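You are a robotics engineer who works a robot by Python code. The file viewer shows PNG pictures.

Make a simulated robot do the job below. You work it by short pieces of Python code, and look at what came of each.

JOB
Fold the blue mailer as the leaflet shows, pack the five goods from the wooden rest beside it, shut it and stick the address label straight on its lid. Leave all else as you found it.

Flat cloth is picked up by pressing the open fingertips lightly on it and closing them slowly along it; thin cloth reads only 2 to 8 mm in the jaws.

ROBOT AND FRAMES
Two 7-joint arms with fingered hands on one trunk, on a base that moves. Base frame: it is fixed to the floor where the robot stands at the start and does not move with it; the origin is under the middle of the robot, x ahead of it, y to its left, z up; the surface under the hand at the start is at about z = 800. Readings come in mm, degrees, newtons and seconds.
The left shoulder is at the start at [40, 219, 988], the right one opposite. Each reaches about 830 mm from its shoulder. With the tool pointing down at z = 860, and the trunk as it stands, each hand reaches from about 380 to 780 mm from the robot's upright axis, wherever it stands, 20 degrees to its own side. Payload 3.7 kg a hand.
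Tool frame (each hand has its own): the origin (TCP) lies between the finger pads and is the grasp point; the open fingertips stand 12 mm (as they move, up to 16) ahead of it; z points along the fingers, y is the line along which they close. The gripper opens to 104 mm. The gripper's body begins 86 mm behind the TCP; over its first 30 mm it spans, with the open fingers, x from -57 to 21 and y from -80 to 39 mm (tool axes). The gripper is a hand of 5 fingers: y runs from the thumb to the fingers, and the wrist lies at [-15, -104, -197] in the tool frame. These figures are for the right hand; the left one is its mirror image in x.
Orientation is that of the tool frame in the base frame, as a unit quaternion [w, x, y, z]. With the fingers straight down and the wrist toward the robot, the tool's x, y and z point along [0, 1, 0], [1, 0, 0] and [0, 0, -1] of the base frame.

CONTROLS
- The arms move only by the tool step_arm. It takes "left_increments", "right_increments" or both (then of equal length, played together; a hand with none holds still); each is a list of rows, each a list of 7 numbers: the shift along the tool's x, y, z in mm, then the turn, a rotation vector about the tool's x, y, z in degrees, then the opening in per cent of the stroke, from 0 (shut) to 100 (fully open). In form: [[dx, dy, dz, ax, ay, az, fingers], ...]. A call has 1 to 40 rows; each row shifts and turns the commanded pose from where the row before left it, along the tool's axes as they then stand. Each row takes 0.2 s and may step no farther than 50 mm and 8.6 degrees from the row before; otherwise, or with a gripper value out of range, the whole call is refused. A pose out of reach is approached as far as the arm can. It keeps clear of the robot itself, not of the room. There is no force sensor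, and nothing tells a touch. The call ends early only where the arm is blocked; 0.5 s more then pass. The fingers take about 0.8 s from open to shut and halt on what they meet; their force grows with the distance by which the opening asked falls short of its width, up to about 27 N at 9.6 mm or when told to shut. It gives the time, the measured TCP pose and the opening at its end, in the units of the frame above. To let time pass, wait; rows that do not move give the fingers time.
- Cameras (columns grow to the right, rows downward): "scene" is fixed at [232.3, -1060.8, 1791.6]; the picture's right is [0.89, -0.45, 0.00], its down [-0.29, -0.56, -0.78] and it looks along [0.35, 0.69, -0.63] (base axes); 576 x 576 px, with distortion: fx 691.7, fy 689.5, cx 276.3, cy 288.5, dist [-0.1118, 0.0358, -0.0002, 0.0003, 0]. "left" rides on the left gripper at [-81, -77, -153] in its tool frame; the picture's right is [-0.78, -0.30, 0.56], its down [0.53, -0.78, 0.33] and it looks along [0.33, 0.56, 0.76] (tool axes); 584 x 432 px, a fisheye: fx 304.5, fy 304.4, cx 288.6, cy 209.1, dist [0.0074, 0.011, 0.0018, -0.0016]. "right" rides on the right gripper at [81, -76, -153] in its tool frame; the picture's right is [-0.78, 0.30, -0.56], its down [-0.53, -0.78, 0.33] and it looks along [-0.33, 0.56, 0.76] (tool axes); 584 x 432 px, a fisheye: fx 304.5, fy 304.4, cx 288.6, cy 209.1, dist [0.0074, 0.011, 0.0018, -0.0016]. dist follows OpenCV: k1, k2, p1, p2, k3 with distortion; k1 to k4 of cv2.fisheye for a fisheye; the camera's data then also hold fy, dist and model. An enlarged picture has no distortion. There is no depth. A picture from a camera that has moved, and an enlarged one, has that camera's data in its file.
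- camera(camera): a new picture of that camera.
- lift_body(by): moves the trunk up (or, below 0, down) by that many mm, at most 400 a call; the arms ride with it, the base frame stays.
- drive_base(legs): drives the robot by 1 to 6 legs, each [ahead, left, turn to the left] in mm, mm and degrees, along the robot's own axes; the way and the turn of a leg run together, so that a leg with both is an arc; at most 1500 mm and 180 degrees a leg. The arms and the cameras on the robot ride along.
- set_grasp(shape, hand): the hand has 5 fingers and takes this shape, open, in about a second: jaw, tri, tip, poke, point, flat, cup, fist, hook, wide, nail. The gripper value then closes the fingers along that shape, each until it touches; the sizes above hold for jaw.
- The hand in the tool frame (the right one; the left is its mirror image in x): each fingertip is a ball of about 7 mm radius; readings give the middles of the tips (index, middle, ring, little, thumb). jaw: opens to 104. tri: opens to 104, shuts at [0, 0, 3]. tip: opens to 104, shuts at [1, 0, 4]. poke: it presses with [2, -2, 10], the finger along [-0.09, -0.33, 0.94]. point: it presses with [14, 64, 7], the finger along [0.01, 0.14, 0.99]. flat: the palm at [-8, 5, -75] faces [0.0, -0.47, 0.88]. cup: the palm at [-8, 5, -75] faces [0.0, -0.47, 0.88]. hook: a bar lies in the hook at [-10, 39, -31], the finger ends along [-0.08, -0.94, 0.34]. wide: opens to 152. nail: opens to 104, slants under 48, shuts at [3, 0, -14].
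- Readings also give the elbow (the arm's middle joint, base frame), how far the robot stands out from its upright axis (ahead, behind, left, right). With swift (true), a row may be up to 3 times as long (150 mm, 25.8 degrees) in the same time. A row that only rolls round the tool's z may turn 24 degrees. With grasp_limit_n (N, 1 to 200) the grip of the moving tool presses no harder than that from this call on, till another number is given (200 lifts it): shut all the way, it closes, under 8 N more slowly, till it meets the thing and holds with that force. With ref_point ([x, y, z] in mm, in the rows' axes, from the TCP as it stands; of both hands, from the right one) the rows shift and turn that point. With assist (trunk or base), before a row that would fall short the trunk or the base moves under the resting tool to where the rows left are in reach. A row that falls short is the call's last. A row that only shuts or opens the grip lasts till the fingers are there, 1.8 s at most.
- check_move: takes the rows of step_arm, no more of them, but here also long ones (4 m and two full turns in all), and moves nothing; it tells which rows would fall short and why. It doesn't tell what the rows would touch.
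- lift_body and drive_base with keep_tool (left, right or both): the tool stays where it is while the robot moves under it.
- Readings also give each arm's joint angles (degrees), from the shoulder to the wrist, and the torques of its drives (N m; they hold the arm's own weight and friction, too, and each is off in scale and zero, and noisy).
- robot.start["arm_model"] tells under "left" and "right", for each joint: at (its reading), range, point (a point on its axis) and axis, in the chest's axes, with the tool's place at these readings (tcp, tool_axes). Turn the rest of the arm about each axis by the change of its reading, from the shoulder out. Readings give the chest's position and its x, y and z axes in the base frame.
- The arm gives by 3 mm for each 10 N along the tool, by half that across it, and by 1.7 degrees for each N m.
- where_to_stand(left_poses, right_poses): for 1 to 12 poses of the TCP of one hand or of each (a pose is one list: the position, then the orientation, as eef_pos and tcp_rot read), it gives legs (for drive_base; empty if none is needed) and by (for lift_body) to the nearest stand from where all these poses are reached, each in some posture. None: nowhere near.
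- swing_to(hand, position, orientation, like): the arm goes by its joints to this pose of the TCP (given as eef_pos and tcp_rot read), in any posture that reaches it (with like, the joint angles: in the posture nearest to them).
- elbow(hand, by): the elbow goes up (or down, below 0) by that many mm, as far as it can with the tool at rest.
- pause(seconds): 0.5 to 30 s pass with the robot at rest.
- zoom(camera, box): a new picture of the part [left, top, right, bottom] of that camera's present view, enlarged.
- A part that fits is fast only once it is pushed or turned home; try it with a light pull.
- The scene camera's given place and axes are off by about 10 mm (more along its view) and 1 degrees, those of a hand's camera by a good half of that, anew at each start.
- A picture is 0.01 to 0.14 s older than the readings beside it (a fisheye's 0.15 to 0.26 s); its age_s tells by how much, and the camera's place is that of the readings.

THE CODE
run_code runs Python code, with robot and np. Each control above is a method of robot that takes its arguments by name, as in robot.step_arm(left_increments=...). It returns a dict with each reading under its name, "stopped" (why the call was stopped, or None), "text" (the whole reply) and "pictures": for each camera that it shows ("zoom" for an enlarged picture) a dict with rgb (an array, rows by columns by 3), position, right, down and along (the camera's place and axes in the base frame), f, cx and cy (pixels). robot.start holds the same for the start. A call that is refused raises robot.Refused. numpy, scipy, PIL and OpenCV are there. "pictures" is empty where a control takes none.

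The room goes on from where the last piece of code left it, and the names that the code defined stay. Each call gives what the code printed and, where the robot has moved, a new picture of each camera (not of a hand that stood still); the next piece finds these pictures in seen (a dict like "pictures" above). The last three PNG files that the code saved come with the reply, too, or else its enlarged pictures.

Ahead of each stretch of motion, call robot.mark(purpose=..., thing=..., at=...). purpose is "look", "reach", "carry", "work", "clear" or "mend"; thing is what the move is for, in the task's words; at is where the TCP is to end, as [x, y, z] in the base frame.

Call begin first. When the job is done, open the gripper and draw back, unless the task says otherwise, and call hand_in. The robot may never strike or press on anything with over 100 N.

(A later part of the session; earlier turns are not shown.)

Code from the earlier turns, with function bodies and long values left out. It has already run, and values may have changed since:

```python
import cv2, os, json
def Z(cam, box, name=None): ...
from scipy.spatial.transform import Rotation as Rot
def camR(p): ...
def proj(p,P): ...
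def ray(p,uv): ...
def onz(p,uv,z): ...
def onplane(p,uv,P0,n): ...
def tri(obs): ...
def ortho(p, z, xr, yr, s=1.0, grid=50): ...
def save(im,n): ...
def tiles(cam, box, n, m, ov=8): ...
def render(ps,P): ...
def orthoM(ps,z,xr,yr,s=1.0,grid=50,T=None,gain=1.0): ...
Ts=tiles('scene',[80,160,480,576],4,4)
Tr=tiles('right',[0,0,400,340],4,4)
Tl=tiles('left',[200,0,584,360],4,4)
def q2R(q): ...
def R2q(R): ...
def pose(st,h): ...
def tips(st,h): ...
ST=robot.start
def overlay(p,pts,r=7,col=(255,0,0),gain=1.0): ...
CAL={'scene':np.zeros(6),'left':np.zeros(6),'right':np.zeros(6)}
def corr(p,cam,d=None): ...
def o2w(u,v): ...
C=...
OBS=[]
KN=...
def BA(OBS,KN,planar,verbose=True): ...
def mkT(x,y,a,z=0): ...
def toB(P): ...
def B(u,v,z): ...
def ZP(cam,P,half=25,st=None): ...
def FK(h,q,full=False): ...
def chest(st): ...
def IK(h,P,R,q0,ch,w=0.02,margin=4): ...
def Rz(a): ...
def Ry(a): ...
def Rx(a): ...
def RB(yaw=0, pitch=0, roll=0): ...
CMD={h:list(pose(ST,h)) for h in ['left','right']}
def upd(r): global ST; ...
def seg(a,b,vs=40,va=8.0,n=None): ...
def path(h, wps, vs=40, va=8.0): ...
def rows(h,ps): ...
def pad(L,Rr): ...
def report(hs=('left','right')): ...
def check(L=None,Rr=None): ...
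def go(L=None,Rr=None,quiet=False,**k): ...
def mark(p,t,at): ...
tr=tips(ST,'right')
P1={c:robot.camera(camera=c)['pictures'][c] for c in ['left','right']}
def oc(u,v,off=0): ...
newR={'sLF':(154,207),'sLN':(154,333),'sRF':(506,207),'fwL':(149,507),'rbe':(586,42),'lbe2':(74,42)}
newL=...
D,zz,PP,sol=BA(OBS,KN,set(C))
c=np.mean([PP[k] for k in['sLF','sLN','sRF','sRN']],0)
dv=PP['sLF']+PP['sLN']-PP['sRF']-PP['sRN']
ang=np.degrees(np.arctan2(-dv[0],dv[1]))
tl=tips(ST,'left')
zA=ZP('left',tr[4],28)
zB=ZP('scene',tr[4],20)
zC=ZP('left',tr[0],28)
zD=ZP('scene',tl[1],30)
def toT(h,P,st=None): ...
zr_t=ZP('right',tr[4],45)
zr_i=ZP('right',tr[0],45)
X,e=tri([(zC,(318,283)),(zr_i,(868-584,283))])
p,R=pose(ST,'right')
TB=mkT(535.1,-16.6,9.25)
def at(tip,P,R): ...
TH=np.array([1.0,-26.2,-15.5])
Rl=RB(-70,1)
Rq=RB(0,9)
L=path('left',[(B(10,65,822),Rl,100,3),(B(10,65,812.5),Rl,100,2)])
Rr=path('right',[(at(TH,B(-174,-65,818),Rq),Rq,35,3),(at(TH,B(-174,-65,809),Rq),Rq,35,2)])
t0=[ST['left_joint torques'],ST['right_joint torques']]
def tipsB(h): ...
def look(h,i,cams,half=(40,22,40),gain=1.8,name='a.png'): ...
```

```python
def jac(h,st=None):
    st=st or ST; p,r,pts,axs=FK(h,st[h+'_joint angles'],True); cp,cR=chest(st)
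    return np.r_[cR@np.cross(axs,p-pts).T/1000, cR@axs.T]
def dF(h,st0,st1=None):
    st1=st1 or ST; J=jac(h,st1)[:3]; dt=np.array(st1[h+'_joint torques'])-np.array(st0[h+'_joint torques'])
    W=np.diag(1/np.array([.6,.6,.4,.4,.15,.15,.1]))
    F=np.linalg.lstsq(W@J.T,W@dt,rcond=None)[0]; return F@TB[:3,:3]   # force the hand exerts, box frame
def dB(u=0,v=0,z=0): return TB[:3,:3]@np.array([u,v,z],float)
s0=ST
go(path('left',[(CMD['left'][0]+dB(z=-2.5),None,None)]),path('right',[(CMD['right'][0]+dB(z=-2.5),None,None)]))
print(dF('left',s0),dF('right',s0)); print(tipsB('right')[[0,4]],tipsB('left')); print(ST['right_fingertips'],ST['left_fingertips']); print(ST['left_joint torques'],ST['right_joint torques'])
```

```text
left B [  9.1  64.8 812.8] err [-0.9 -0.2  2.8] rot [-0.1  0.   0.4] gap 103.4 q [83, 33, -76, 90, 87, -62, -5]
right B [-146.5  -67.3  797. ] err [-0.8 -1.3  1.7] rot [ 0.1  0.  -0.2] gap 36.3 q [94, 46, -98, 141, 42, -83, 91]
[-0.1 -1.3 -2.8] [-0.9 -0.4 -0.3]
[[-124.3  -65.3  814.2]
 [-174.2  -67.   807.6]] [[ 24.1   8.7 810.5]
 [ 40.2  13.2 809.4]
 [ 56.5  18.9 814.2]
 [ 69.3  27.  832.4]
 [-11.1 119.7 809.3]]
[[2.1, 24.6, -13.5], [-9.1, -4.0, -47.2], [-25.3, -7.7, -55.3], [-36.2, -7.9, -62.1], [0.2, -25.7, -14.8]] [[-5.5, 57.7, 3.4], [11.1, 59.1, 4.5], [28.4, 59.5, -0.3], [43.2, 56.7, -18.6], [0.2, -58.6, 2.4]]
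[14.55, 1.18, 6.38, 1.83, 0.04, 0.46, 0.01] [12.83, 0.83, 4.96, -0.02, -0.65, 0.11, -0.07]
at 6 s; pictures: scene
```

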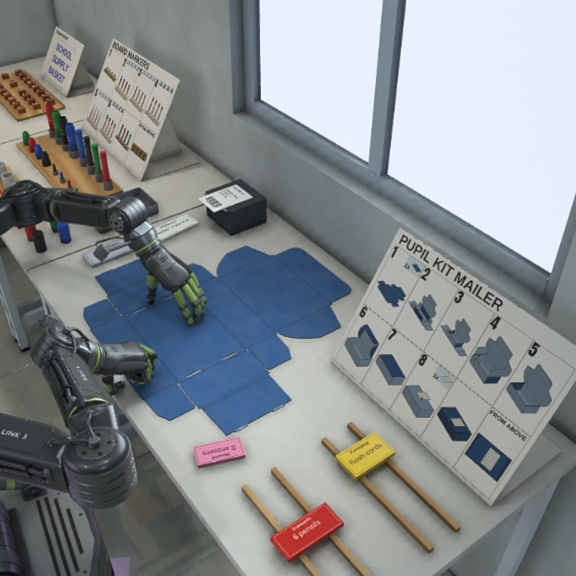

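```python
go(path('left',[(CMD['left'][0]+dB(z=-1.5),None,None)]),path('right',[(CMD['right'][0]+dB(u=3,z=-2),None,None)]))
print(dF('left',s0),dF('right',s0)); print(tipsB('right')[[0,4]],tipsB('left')); print(ST['right_fingertips'],ST['left_fingertips']); print(ST['left_joint torques'],ST['right_joint torques'])
ps=look('right',4,['right','scene','left'],half=(30,16,28))
```

```text
left B [  9.2  65.1 812.3] err [-0.8  0.1  3.8] rot [-0.2 -0.2 -0.1] gap 103.4 q [83, 34, -76, 90, 88, -62, -6]
right B [-144.7  -66.9  796.4] err [-2.  -0.9  3.1] rot [ 0.1  0.2 -0.1] gap 36.0 q [95, 46, -99, 140, 42, -82, 91]
[-0.6 -1.3 -5.7] [ 0.2 -0.7 -1.8]
[[-122.5  -64.9  813.5]
 [-173.   -66.3  807.6]] [[ 23.7   8.9 810.1]
 [ 39.8  13.2 809.1]
 [ 56.2  18.8 813.9]
 [ 68.9  26.9 832.2]
 [-10.6 120.2 808.6]]
[[2.1, 24.6, -13.5], [-9.1, -4.0, -47.2], [-25.3, -7.7, -55.3], [-36.2, -7.9, -62.1], [0.6, -26.2, -15.4]] [[-5.5, 57.7, 3.4], [11.1, 59.1, 4.5], [28.4, 59.5, -0.3], [43.2, 56.7, -18.6], [0.2, -58.6, 2.4]]
[13.39, 0.7, 5.07, 1.51, 0.14, 0.09, -0.06] [12.54, 0.74, 4.64, -0.5, -0.62, -0.02, -0.07]
at 6 s; pictures: scene, a.png
```

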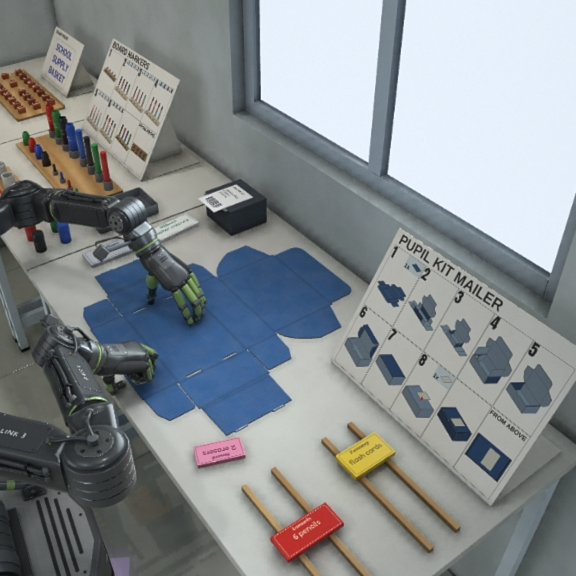

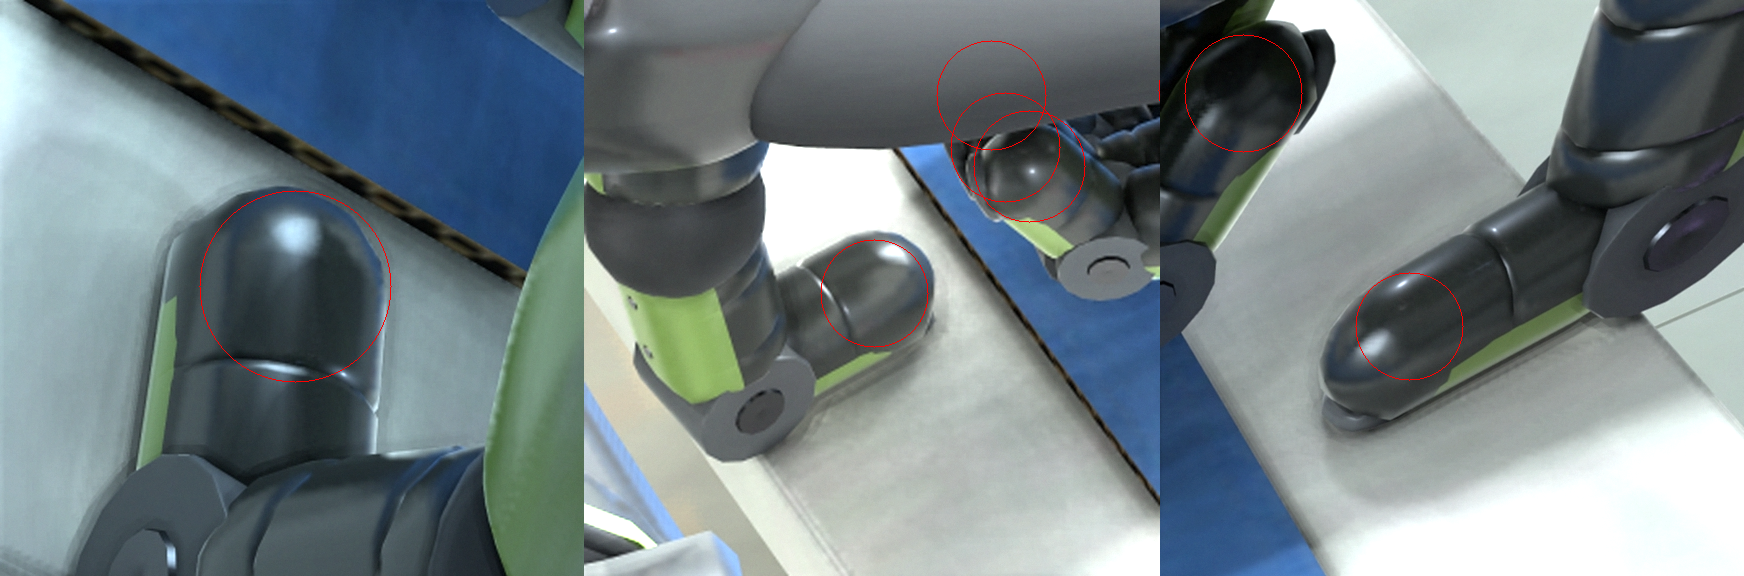

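```python
s1=ST
mark('work','blue mailer',CMD['right'][0]+dB(u=13))
go(None,path('right',[(CMD['right'][0]+dB(u=13),None,None,3)]))
print(dF('left',s0),dF('right',s0)); print(tipsB('right')[[0,4]]); print(ST['right_fingertips'])
ps=look('right',4,['right','scene','left'],half=(30,16,28))
```

```text
right B [-133.7  -66.3  797.8] err [-4.  -0.3  4.5] rot [0.3 0.3 0.1] gap 37.1 q [95, 46, -98, 138, 43, -80, 89]
[-1.1 -1.1 -4.7] [ 4.5  0.5 -5. ]
[[-111.4  -64.2  814.9]
 [-162.7  -64.5  808.4]]
[[2.1, 24.6, -13.5], [-9.1, -4.0, -47.2], [-25.3, -7.7, -55.3], [-36.2, -7.9, -62.1], [1.9, -27.1, -14.8]]
at 7 s; pictures: scene, right, a.png
```

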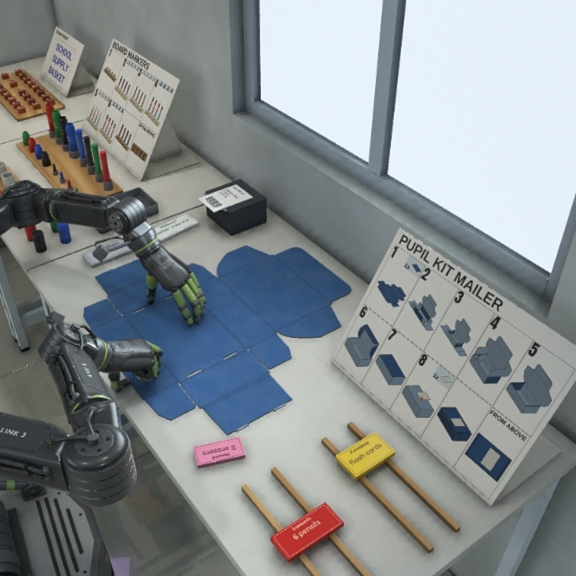

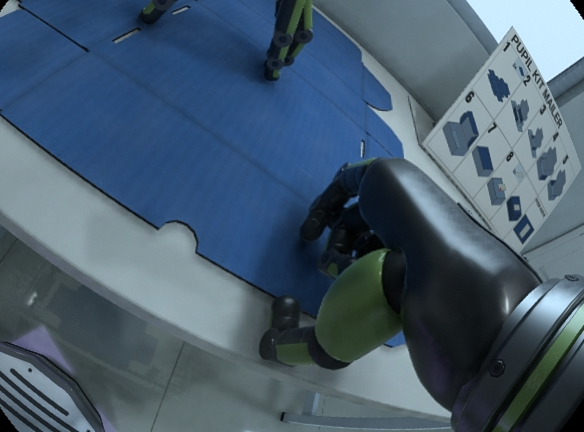

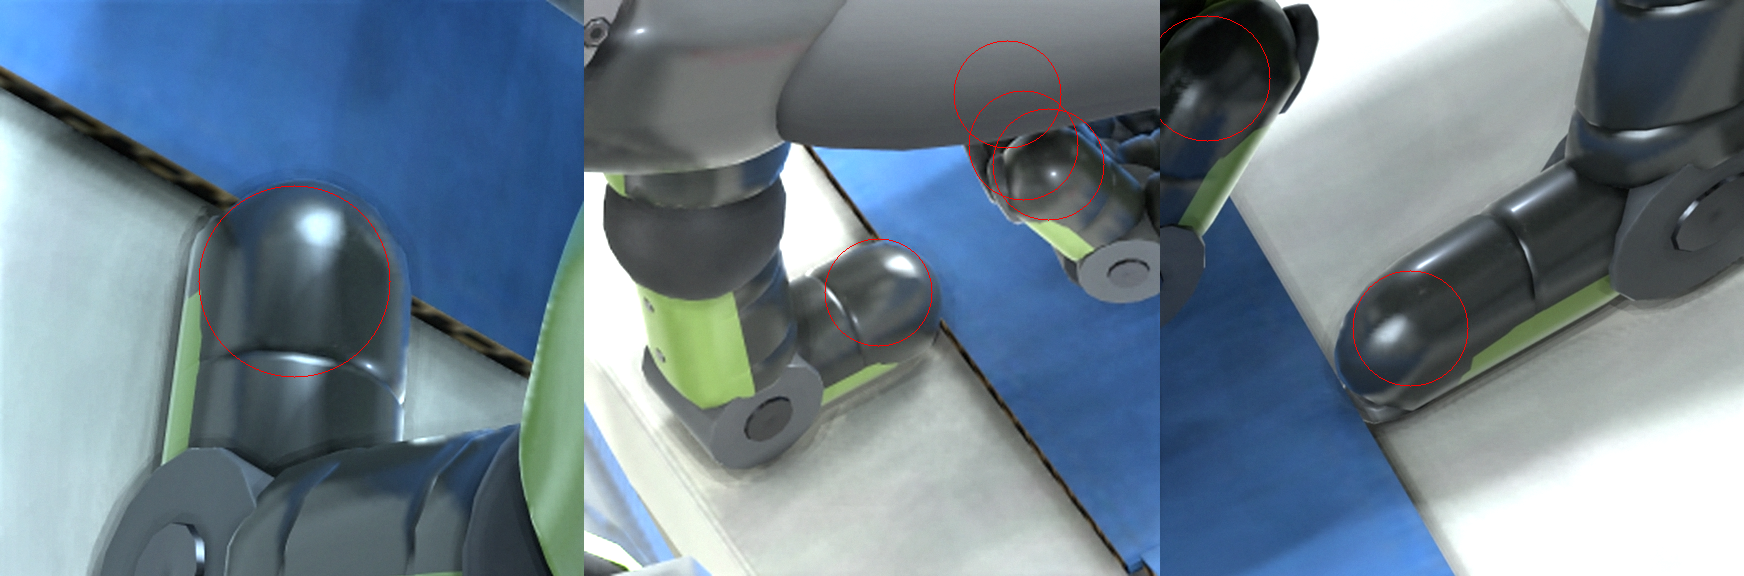

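```python
p0=CMD['right'][0]
go(None,path('right',[(p0+dB(u=-0.5,z=6),None,None,1),(p0+dB(u=0,z=13),None,None,1),(p0+dB(u=1.5,z=20),None,None,1)]))
print(dF('left',s0),dF('right',s0)); print(tipsB('right')[[0,4]]); print(ST['right_fingertips'])
ps=look('right',4,['right','scene','left'],half=(45,25,40))
```

```text
right B [-129.4  -68.2  815.4] err [-1.2 -2.2  2.1] rot [ 0.3  0.  -0.2] gap 35.5 q [97, 46, -96, 138, 46, -81, 88]
[-1.  -0.5 -4.4] [-0.8 -0.6  2. ]
[[-107.2  -66.2  832.6]
 [-157.1  -66.3  825.3]]
[[2.1, 24.6, -13.5], [-9.1, -4.0, -47.2], [-25.3, -7.7, -55.3], [-36.2, -7.9, -62.1], [1.8, -25.8, -14.1]]
at 9 s; pictures: scene, right, left, a.png
```

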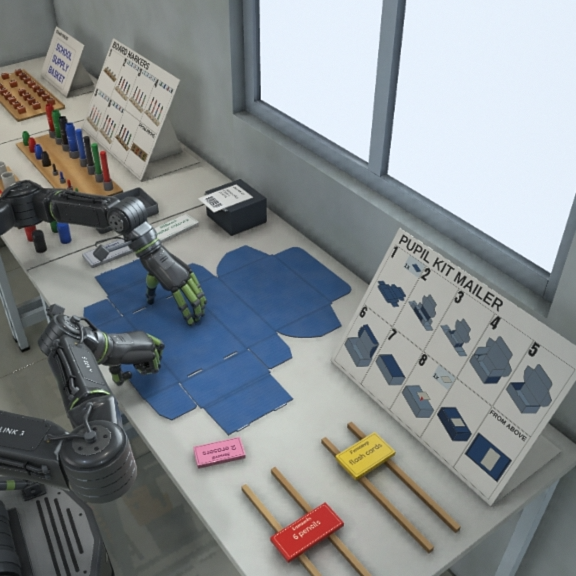

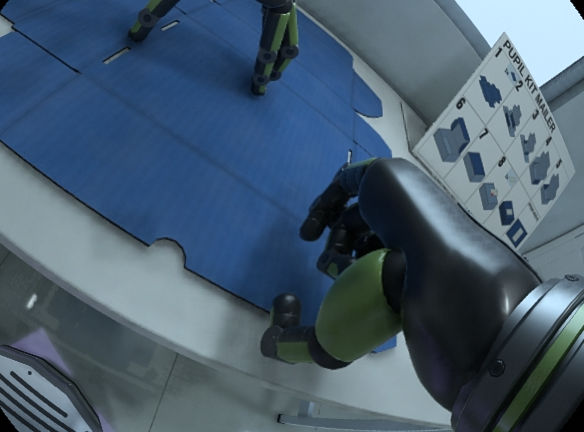

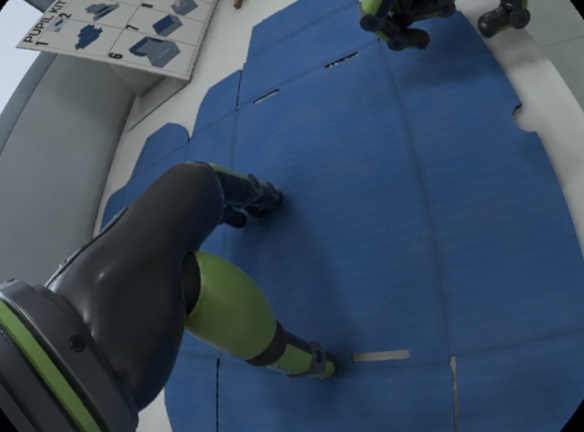

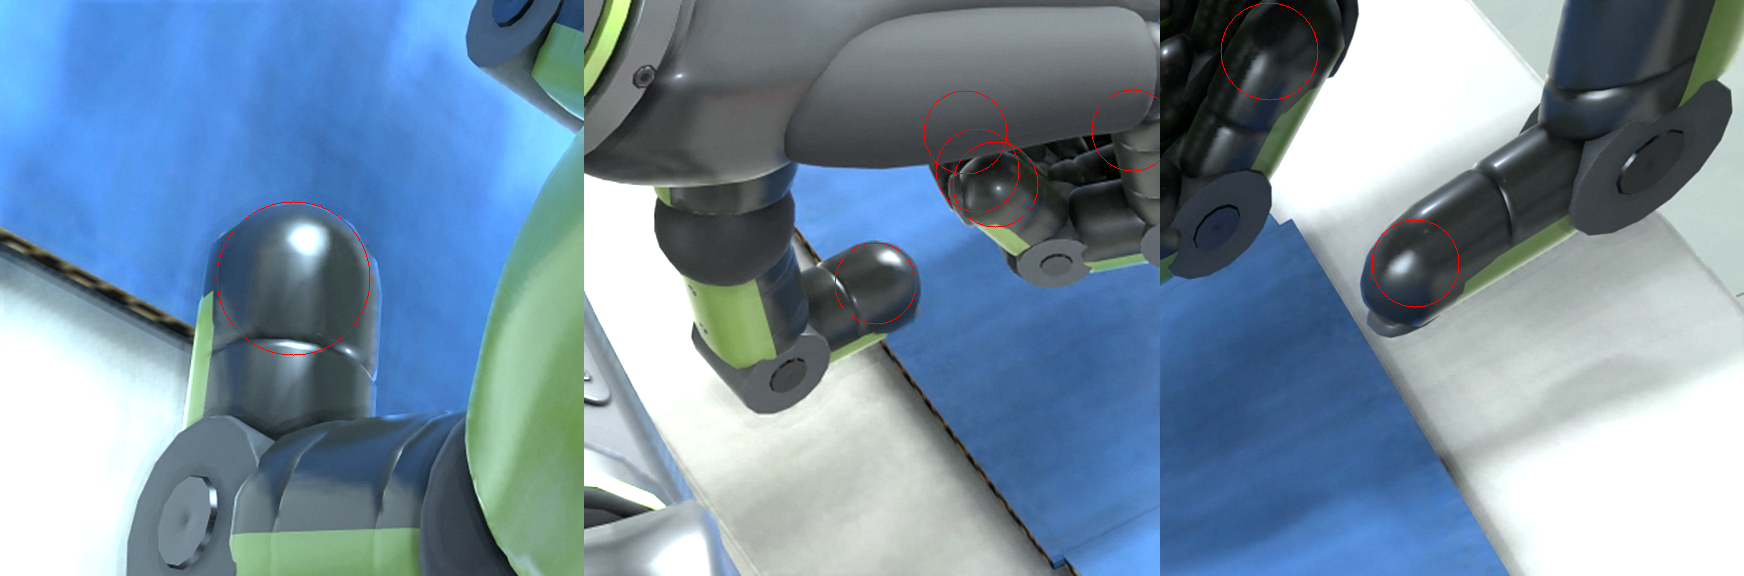

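```python
ZM=801.4
def mir(poly): return [(u,-v) for u,v in poly]
earF=[(-82,120.5),(-82,192),(-86,196),(-140,196),(-152.3,171),(-156,120.5)]
earB=[(-u,v) for u,v in earF]
flap=[(160,112.5),(163,124),(177,147),(200,166),(226.5,182),(282.5,182),(307,112.5)]
outer=[(-80.5,123.3),(80.5,123.3),(80.5,202.5),(-80.5,202.5)]
strip=[(-77,202.5),(77,202.5),(77,208.5),(-77,208.5)]
inner=[(-77,208.5),(77,208.5),(73.6,285.5),(57,285.5),(55,288.7),(29,288.7),(27,285.5),(-27,285.5),(-29,288.7),(-55,288.7),(-57,285.5),(-73.6,285.5)]
PAN={'floor':(None,None,None,[(-79.5,-123.3),(79.5,-123.3),(79.5,123.3),(-79.5,123.3)]),
 'front':('floor',(-79.5,0),(0,1),[(-79.5,-121),(-79.5,121),(-158,121),(-158,11),(-150,8),(-147,0),(-150,-8),(-158,-11),(-158,-121)]),
 'back':('floor',(79.5,0),(0,-1),[(79.5,-121),(79.5,121),(158,121),(158,-121)]),
 'eFL':('front',(0,120.5),(1,0),earF),'eFR':('front',(0,-120.5),(-1,0),mir(earF)),
 'eBL':('back',(0,120.5),(1,0),earB),'eBR':('back',(0,-120.5),(-1,0),mir(earB)),
 'lid':('back',(158,0),(0,-1),[(158,-113),(158,113),(313.7,113),(313.7,-113)]),
 'fL':('lid',(0,112.5),(1,0),flap),'fR':('lid',(0,-112.5),(-1,0),mir(flap)),
 'tuck':('lid',(313.7,0),(0,-1),[(313.7,-108),(313.7,108),(365,108),(380,102),(386.5,86),(386.5,-86),(380,-102),(365,-108)]),
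 'oL':('floor',(0,123.3),(1,0),outer),'sL':('oL',(0,202.5),(1,0),strip),'iL':('sL',(0,208.5),(1,0),inner),
 'oR':('floor',(0,-123.3),(-1,0),mir(outer)),'sR':('oR',(0,-202.5),(-1,0),mir(strip)),'iR':('sR',(0,-208.5),(-1,0),mir(inner))}
ANG={k:0. for k in PAN}; POSE=[0.,0.,0.]   # du,dv,dyaw of the floor in TB
def panT(A=None,pz=None):
    A=A or ANG; pz=POSE if pz is None else pz; T={}
    for k,(par,hp,ax,poly) in PAN.items():
        if par is None: T[k]=TB@mkT(pz[0],pz[1],pz[2],ZM)
        else:
            R=Rot.from_rotvec(np.array([ax[0],ax[1],0.])*np.radians(A[k])).as_matrix(); p=np.array([hp[0],hp[1],0.])
            M=np.eye(4); M[:3,:3]=R; M[:3,3]=p-R@p; T[k]=T[par]@M
    return T
def PW(k,u,v,w=0,A=None,pz=None):
    T=panT(A,pz)[k]; return T[:3,:3]@np.array([u,v,w],float)+T[:3,3]
def draw(p,A=None,pz=None,gain=1.5,only=None,col=(255,255,0),im=None):
    T=panT(A,pz)
    if im is None: im=np.ascontiguousarray(np.clip(p['rgb']*gain,0,255).astype(np.uint8))
    for k,(par,hp,ax,poly) in PAN.items():
        if only and k not in only: continue
        Q=np.array(poly+[poly[0]],float); pts=np.concatenate([np.linspace(Q[i],Q[i+1],max(2,int(np.linalg.norm(Q[i+1]-Q[i])/4))) for i in range(len(poly))])
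        W=np.c_[pts,np.zeros(len(pts))]@T[k][:3,:3].T+T[k][:3,3]; uv=proj(p,W)
        for x in uv:
            if np.isfinite(x).all() and abs(x).max()<3000: cv2.circle(im,(int(round(x[0])),int(round(x[1]))),1 if p['f']>800 else 0,col,-1)
    return im
def CAM(c): return corr(robot.camera(camera=c)['pictures'][c],c)
a=ZP('right',B(-150,20,805),70); b=ZP('scene',B(-120,-150,805),45); c=ZP('right',B(-120,150,805),50)
save(np.hstack([draw(a)[:576],draw(b),draw(c)[:576]]),'a.png')
A=dict(ANG,front=4); save(np.hstack([draw(a,A)[:576],draw(b,A),draw(c,A)[:576]]),'b.png')
```

```text
at 9 s; pictures: a.png, b.png
```

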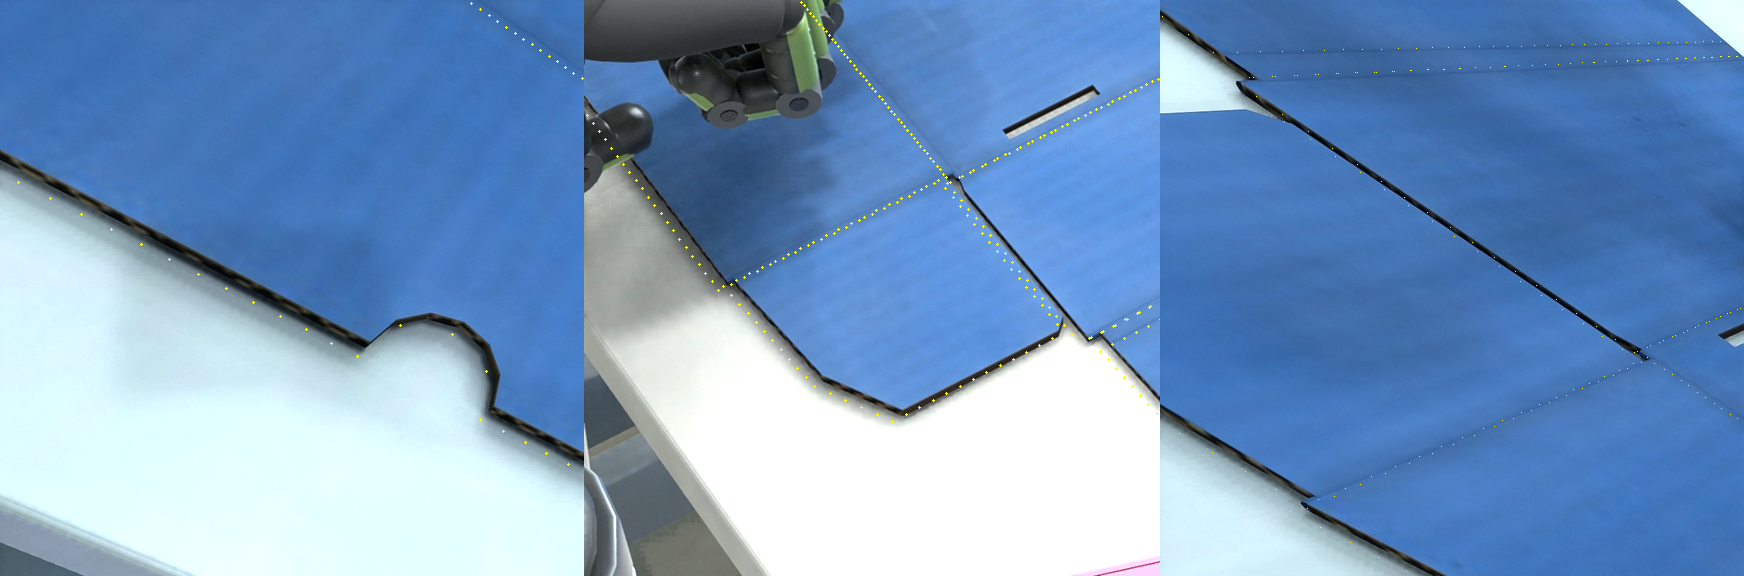

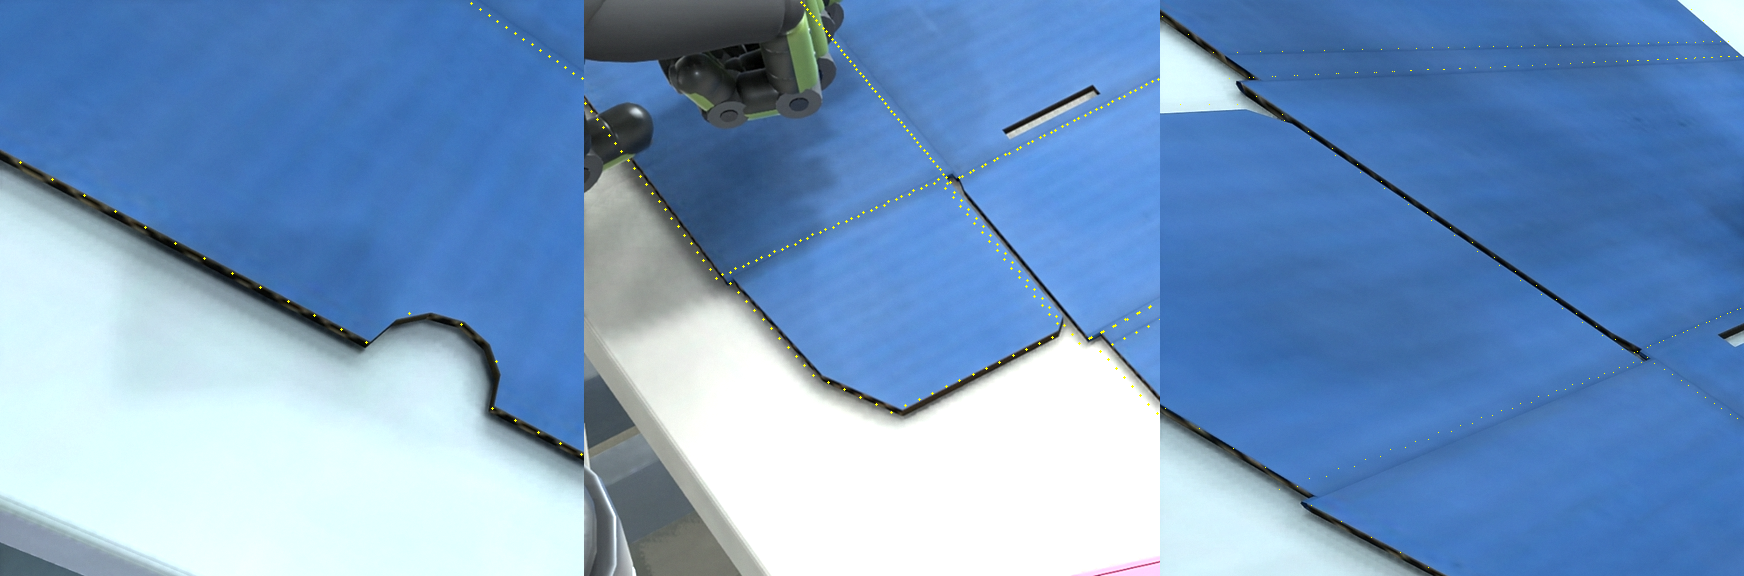

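```python
OFF=np.array([1.3,1.5,-2.0])  # right arm: add to wanted (box frame) to get the command
def thumbpose(C,R,tip=TH,off=OFF): return at(tip,B(*(np.array(C)+off)),R)
def scoop_front(th,pitch,phi,pre,v=-66,r=78.):
    t=np.radians(th); f=np.radians(phi)
    E=np.array([-78.7-r*np.cos(t)+np.sin(t),v,ZM+r*np.sin(t)+np.cos(t)])
    Cc=E+7*np.array([-np.cos(f),0,np.sin(f)])+pre*np.array([np.cos(t),0,-np.sin(t)])
    R=RB(0,pitch); return (thumbpose(Cc,R),R,35,1)
Rq=RB(0,9)
w=[(thumbpose([-171,-66,818],Rq),Rq,35,1),(thumbpose([-170,-66,807.2],Rq),Rq,35,2),(thumbpose([-160,-66,807.2],Rq),Rq,35,2)]
w+=[scoop_front(th,p,f,3.5) for th,p,f in [(4,12,21),(7,16,17),(11,20,13),(15,24,9),(20,27,6),(25,28,0)]]
Rr=path('right',w); check(None,Rr)
```

```text
right hand would fall short: row 9, 10 (row 9: joint 4 at its end (1 is at the shoulder); short by 3.0 mm and 2.0 degrees; the last pose is in reach with the trunk moved by 50.0 mm; with assist the robot looks for a place from which the rows are in reach)
right fingertips at the last pose, as now bent (base frame): [[440.0, -98.0, 856.0], [401.0, -116.0, 871.0], [397.0, -133.0, 877.0], [395.0, -144.0, 882.0], [395.0, -105.0, 833.0]]
at 9 s; pictures: scene
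```

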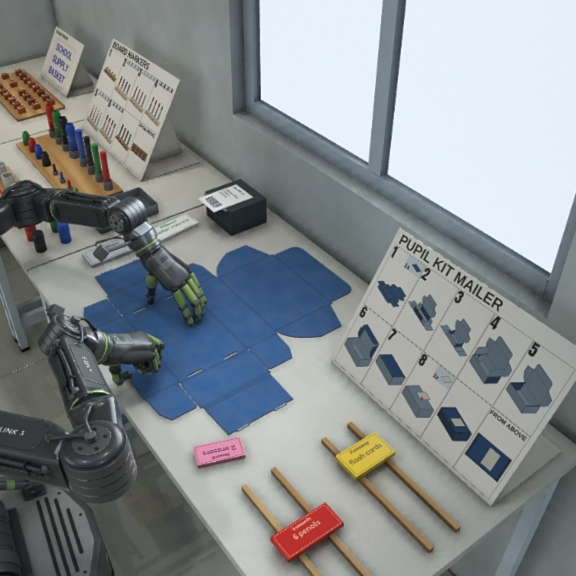

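```python
w=[(thumbpose([-171,-66,818],Rq),Rq,35,1),(thumbpose([-170,-66,807.2],Rq),Rq,35,1),(thumbpose([-160,-66,807.2],Rq),Rq,35,2)]
w+=[scoop_front(th,p,f,3.5) for th,p,f in [(4,12,21),(7,15,18),(11,18,15),(15,20,12),(20,21,10),(25,21,8)]]
Rr=path('right',w)
L=path('left',[(CMD['left'][0]+dB(z=-2),None,None)])
check(L,Rr)
mark('work','blue mailer',Rr[-1][0])
go(L,Rr)
print(dF('left',s0),dF('right',s0)); print(tipsB('right')[[0,4]])
ps=look('right',4,['right','scene','left'],half=(60,35,60))
```

```text
every row is in reach
left fingertips at the last pose, as now bent (base frame): [[558.0, -6.0, 806.0], [574.0, 1.0, 805.0], [588.0, 9.0, 809.0], [600.0, 20.0, 828.0], [505.0, 100.0, 806.0]]
right fingertips at the last pose, as now bent (base frame): [[443.0, -98.0, 851.0], [406.0, -115.0, 871.0], [403.0, -132.0, 878.0], [401.0, -143.0, 884.0], [395.0, -105.0, 833.0]]
left B [  9.5  64.  812.4] err [-0.5 -1.   5.9] rot [-0.6 -0.4 -0.2] gap 95.1 q [82, 34, -76, 90, 87, -61, -6]
right B [-122.5  -65.7  828.7] err [-1.1 -0.2  1. ] rot [0.3 0.  0. ] gap 36.6 q [94, 47, -98, 143, 29, -84, 93]
[ -0.2  -2.  -10.1] [-2.  -0.7  2. ]
[[-104.4  -63.6  850.1]
 [-152.7  -64.5  833.6]]
at 15 s; pictures: scene, right, left, a.png
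```

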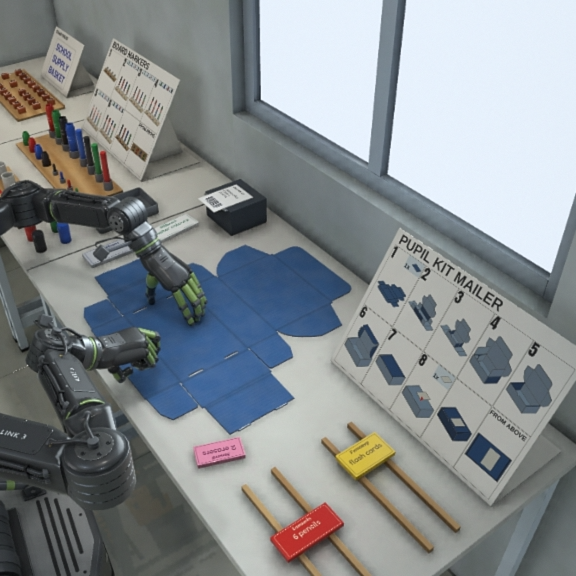

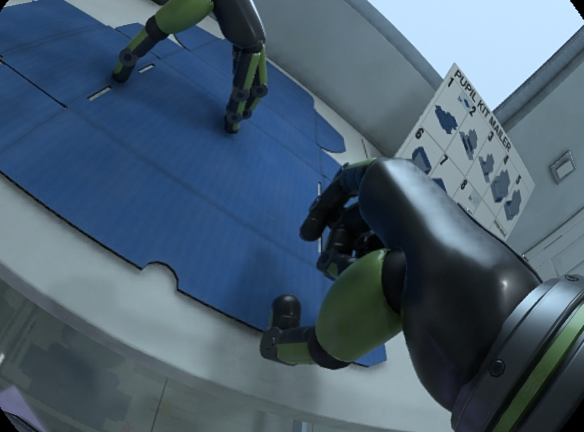

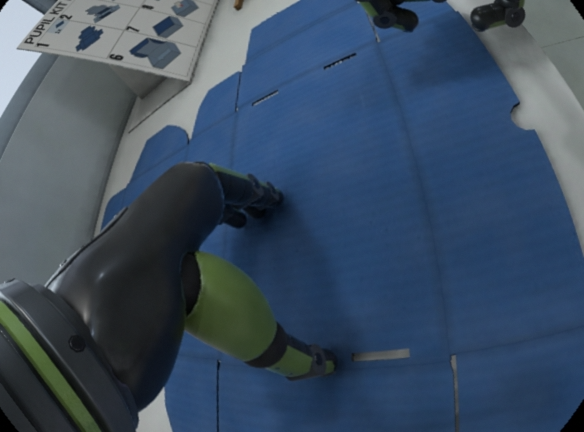

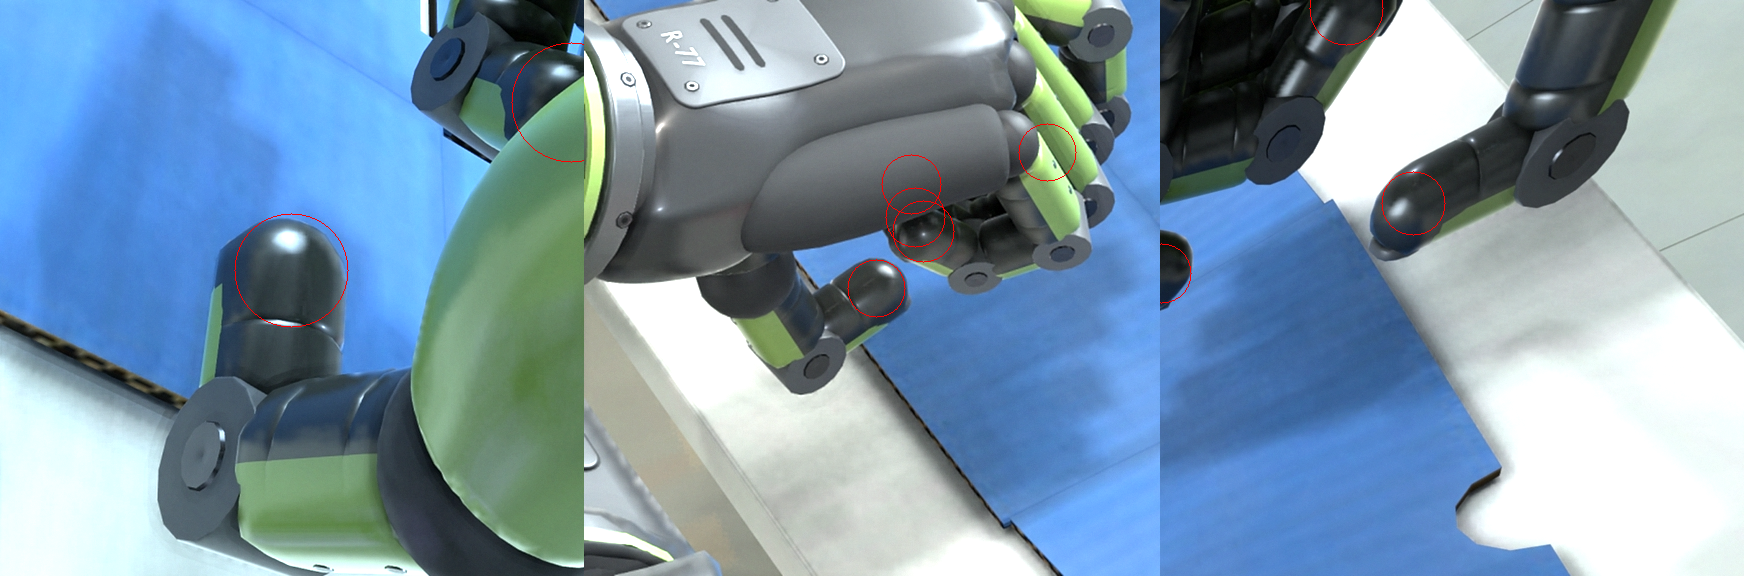

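```python
Tsc=[corr(p,'scene') for p in Ts]
now=[corr(p,'scene') for p in tiles('scene',[100,330,300,440],3,2)]
o1=orthoM(Tsc,802.4,(-170,70),(-300,-90),3.5,grid=20,T=TB,gain=1.4)
o2=orthoM(now,802.4,(-170,70),(-300,-90),3.5,grid=20,T=TB,gain=1.4)
g1=o1[...,0]; g2=o2[...,0]
save(np.hstack([np.dstack([g1,g2,g2]),o2]),'a.png')
save(np.hstack([ZP('right',B(-158,0,802),30)['rgb'],ZP('right',B(-156,121,802),25)['rgb'],ZP('right',B(-82,160,802),40)['rgb']]),'b.png')
print(ST['left_fingertips'])
```

```text
[[-5.5, 57.7, 3.4], [11.0, 60.0, 3.7], [28.4, 59.5, -0.3], [43.2, 56.7, -18.6], [-0.1, -58.0, 0.6]]
at 25 s; pictures: a.png, b.png
```

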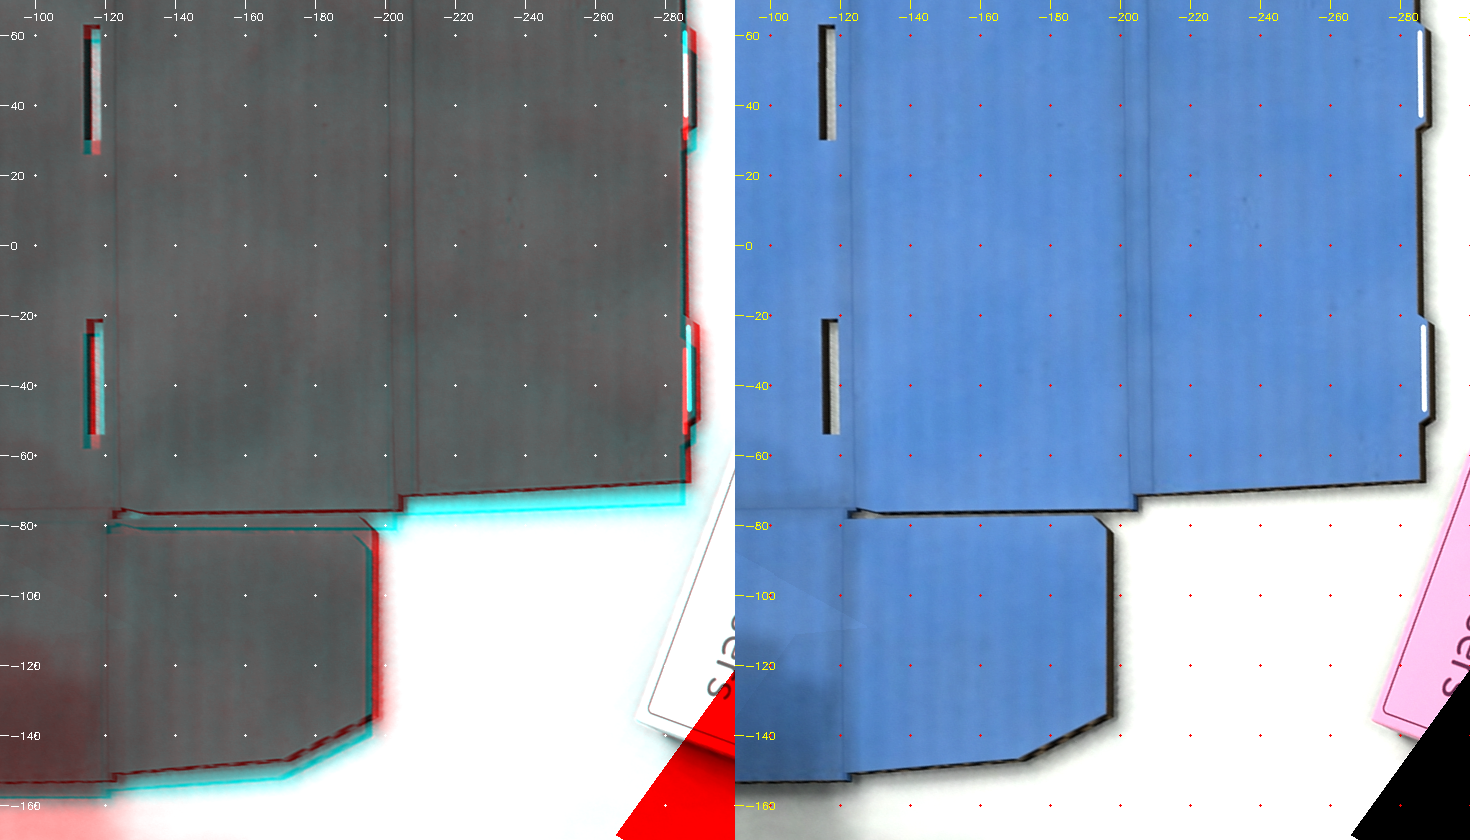

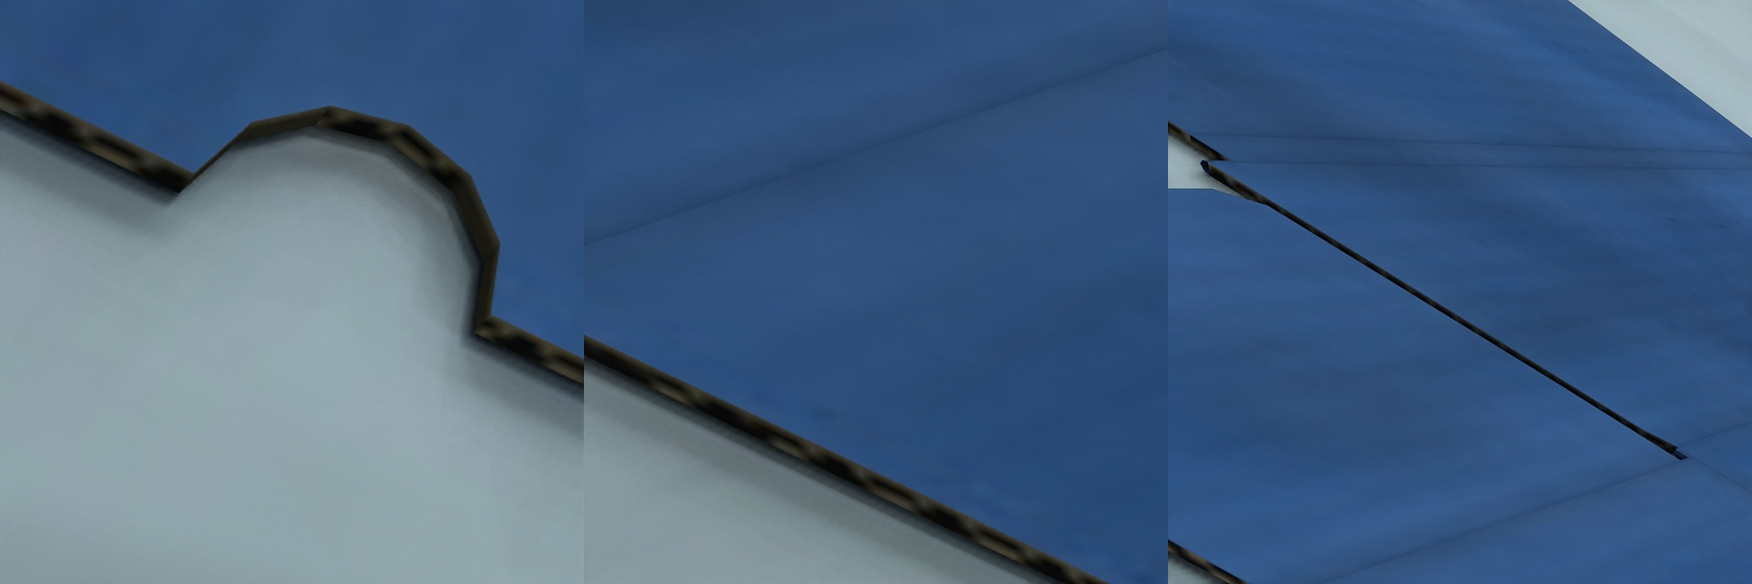

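```python
TT=TB.copy()
def toTT(P): return (np.asarray(P,float)-TT[:3,3])@TT[:3,:3]
def Tb(u,v,z): return TT[:3,:3]@np.array([u,v,z],float)+TT[:3,3]
g1=corr(Z('scene',[185,420,255,490]),'scene'); g2=corr(Z('scene',[325,415,405,495]),'scene'); g3=corr(Z('scene',[262,486,352,576]),'scene')
save(np.hstack([g1['rgb'],g2['rgb'],g3['rgb']]),'a.png')
g4=corr(Z('scene',[75,205,155,285]),'scene'); g5=corr(Z('scene',[135,195,205,265]),'scene')
save(np.hstack([g4['rgb'],g5['rgb']]),'b.png')
Tlc=[corr(p,'left') for p in Tl]; Trc=[corr(p,'right') for p in Tr]
save(np.hstack([orthoM(Tlc,812,(-220,300),(260,440),2,grid=20,T=TT,gain=1.2),orthoM(Trc,812,(-220,300),(260,440),2,grid=20,T=TT,gain=1.2),orthoM(Tsc,812,(-220,300),(260,440),2,grid=20,T=TT,gain=1.2),orthoM(Tsc,800.4,(-220,300),(-360,-180),2,grid=20,T=TT,gain=1.2)]),'c.png')
```

```text
at 30 s; pictures: a.png, b.png, c.png
```

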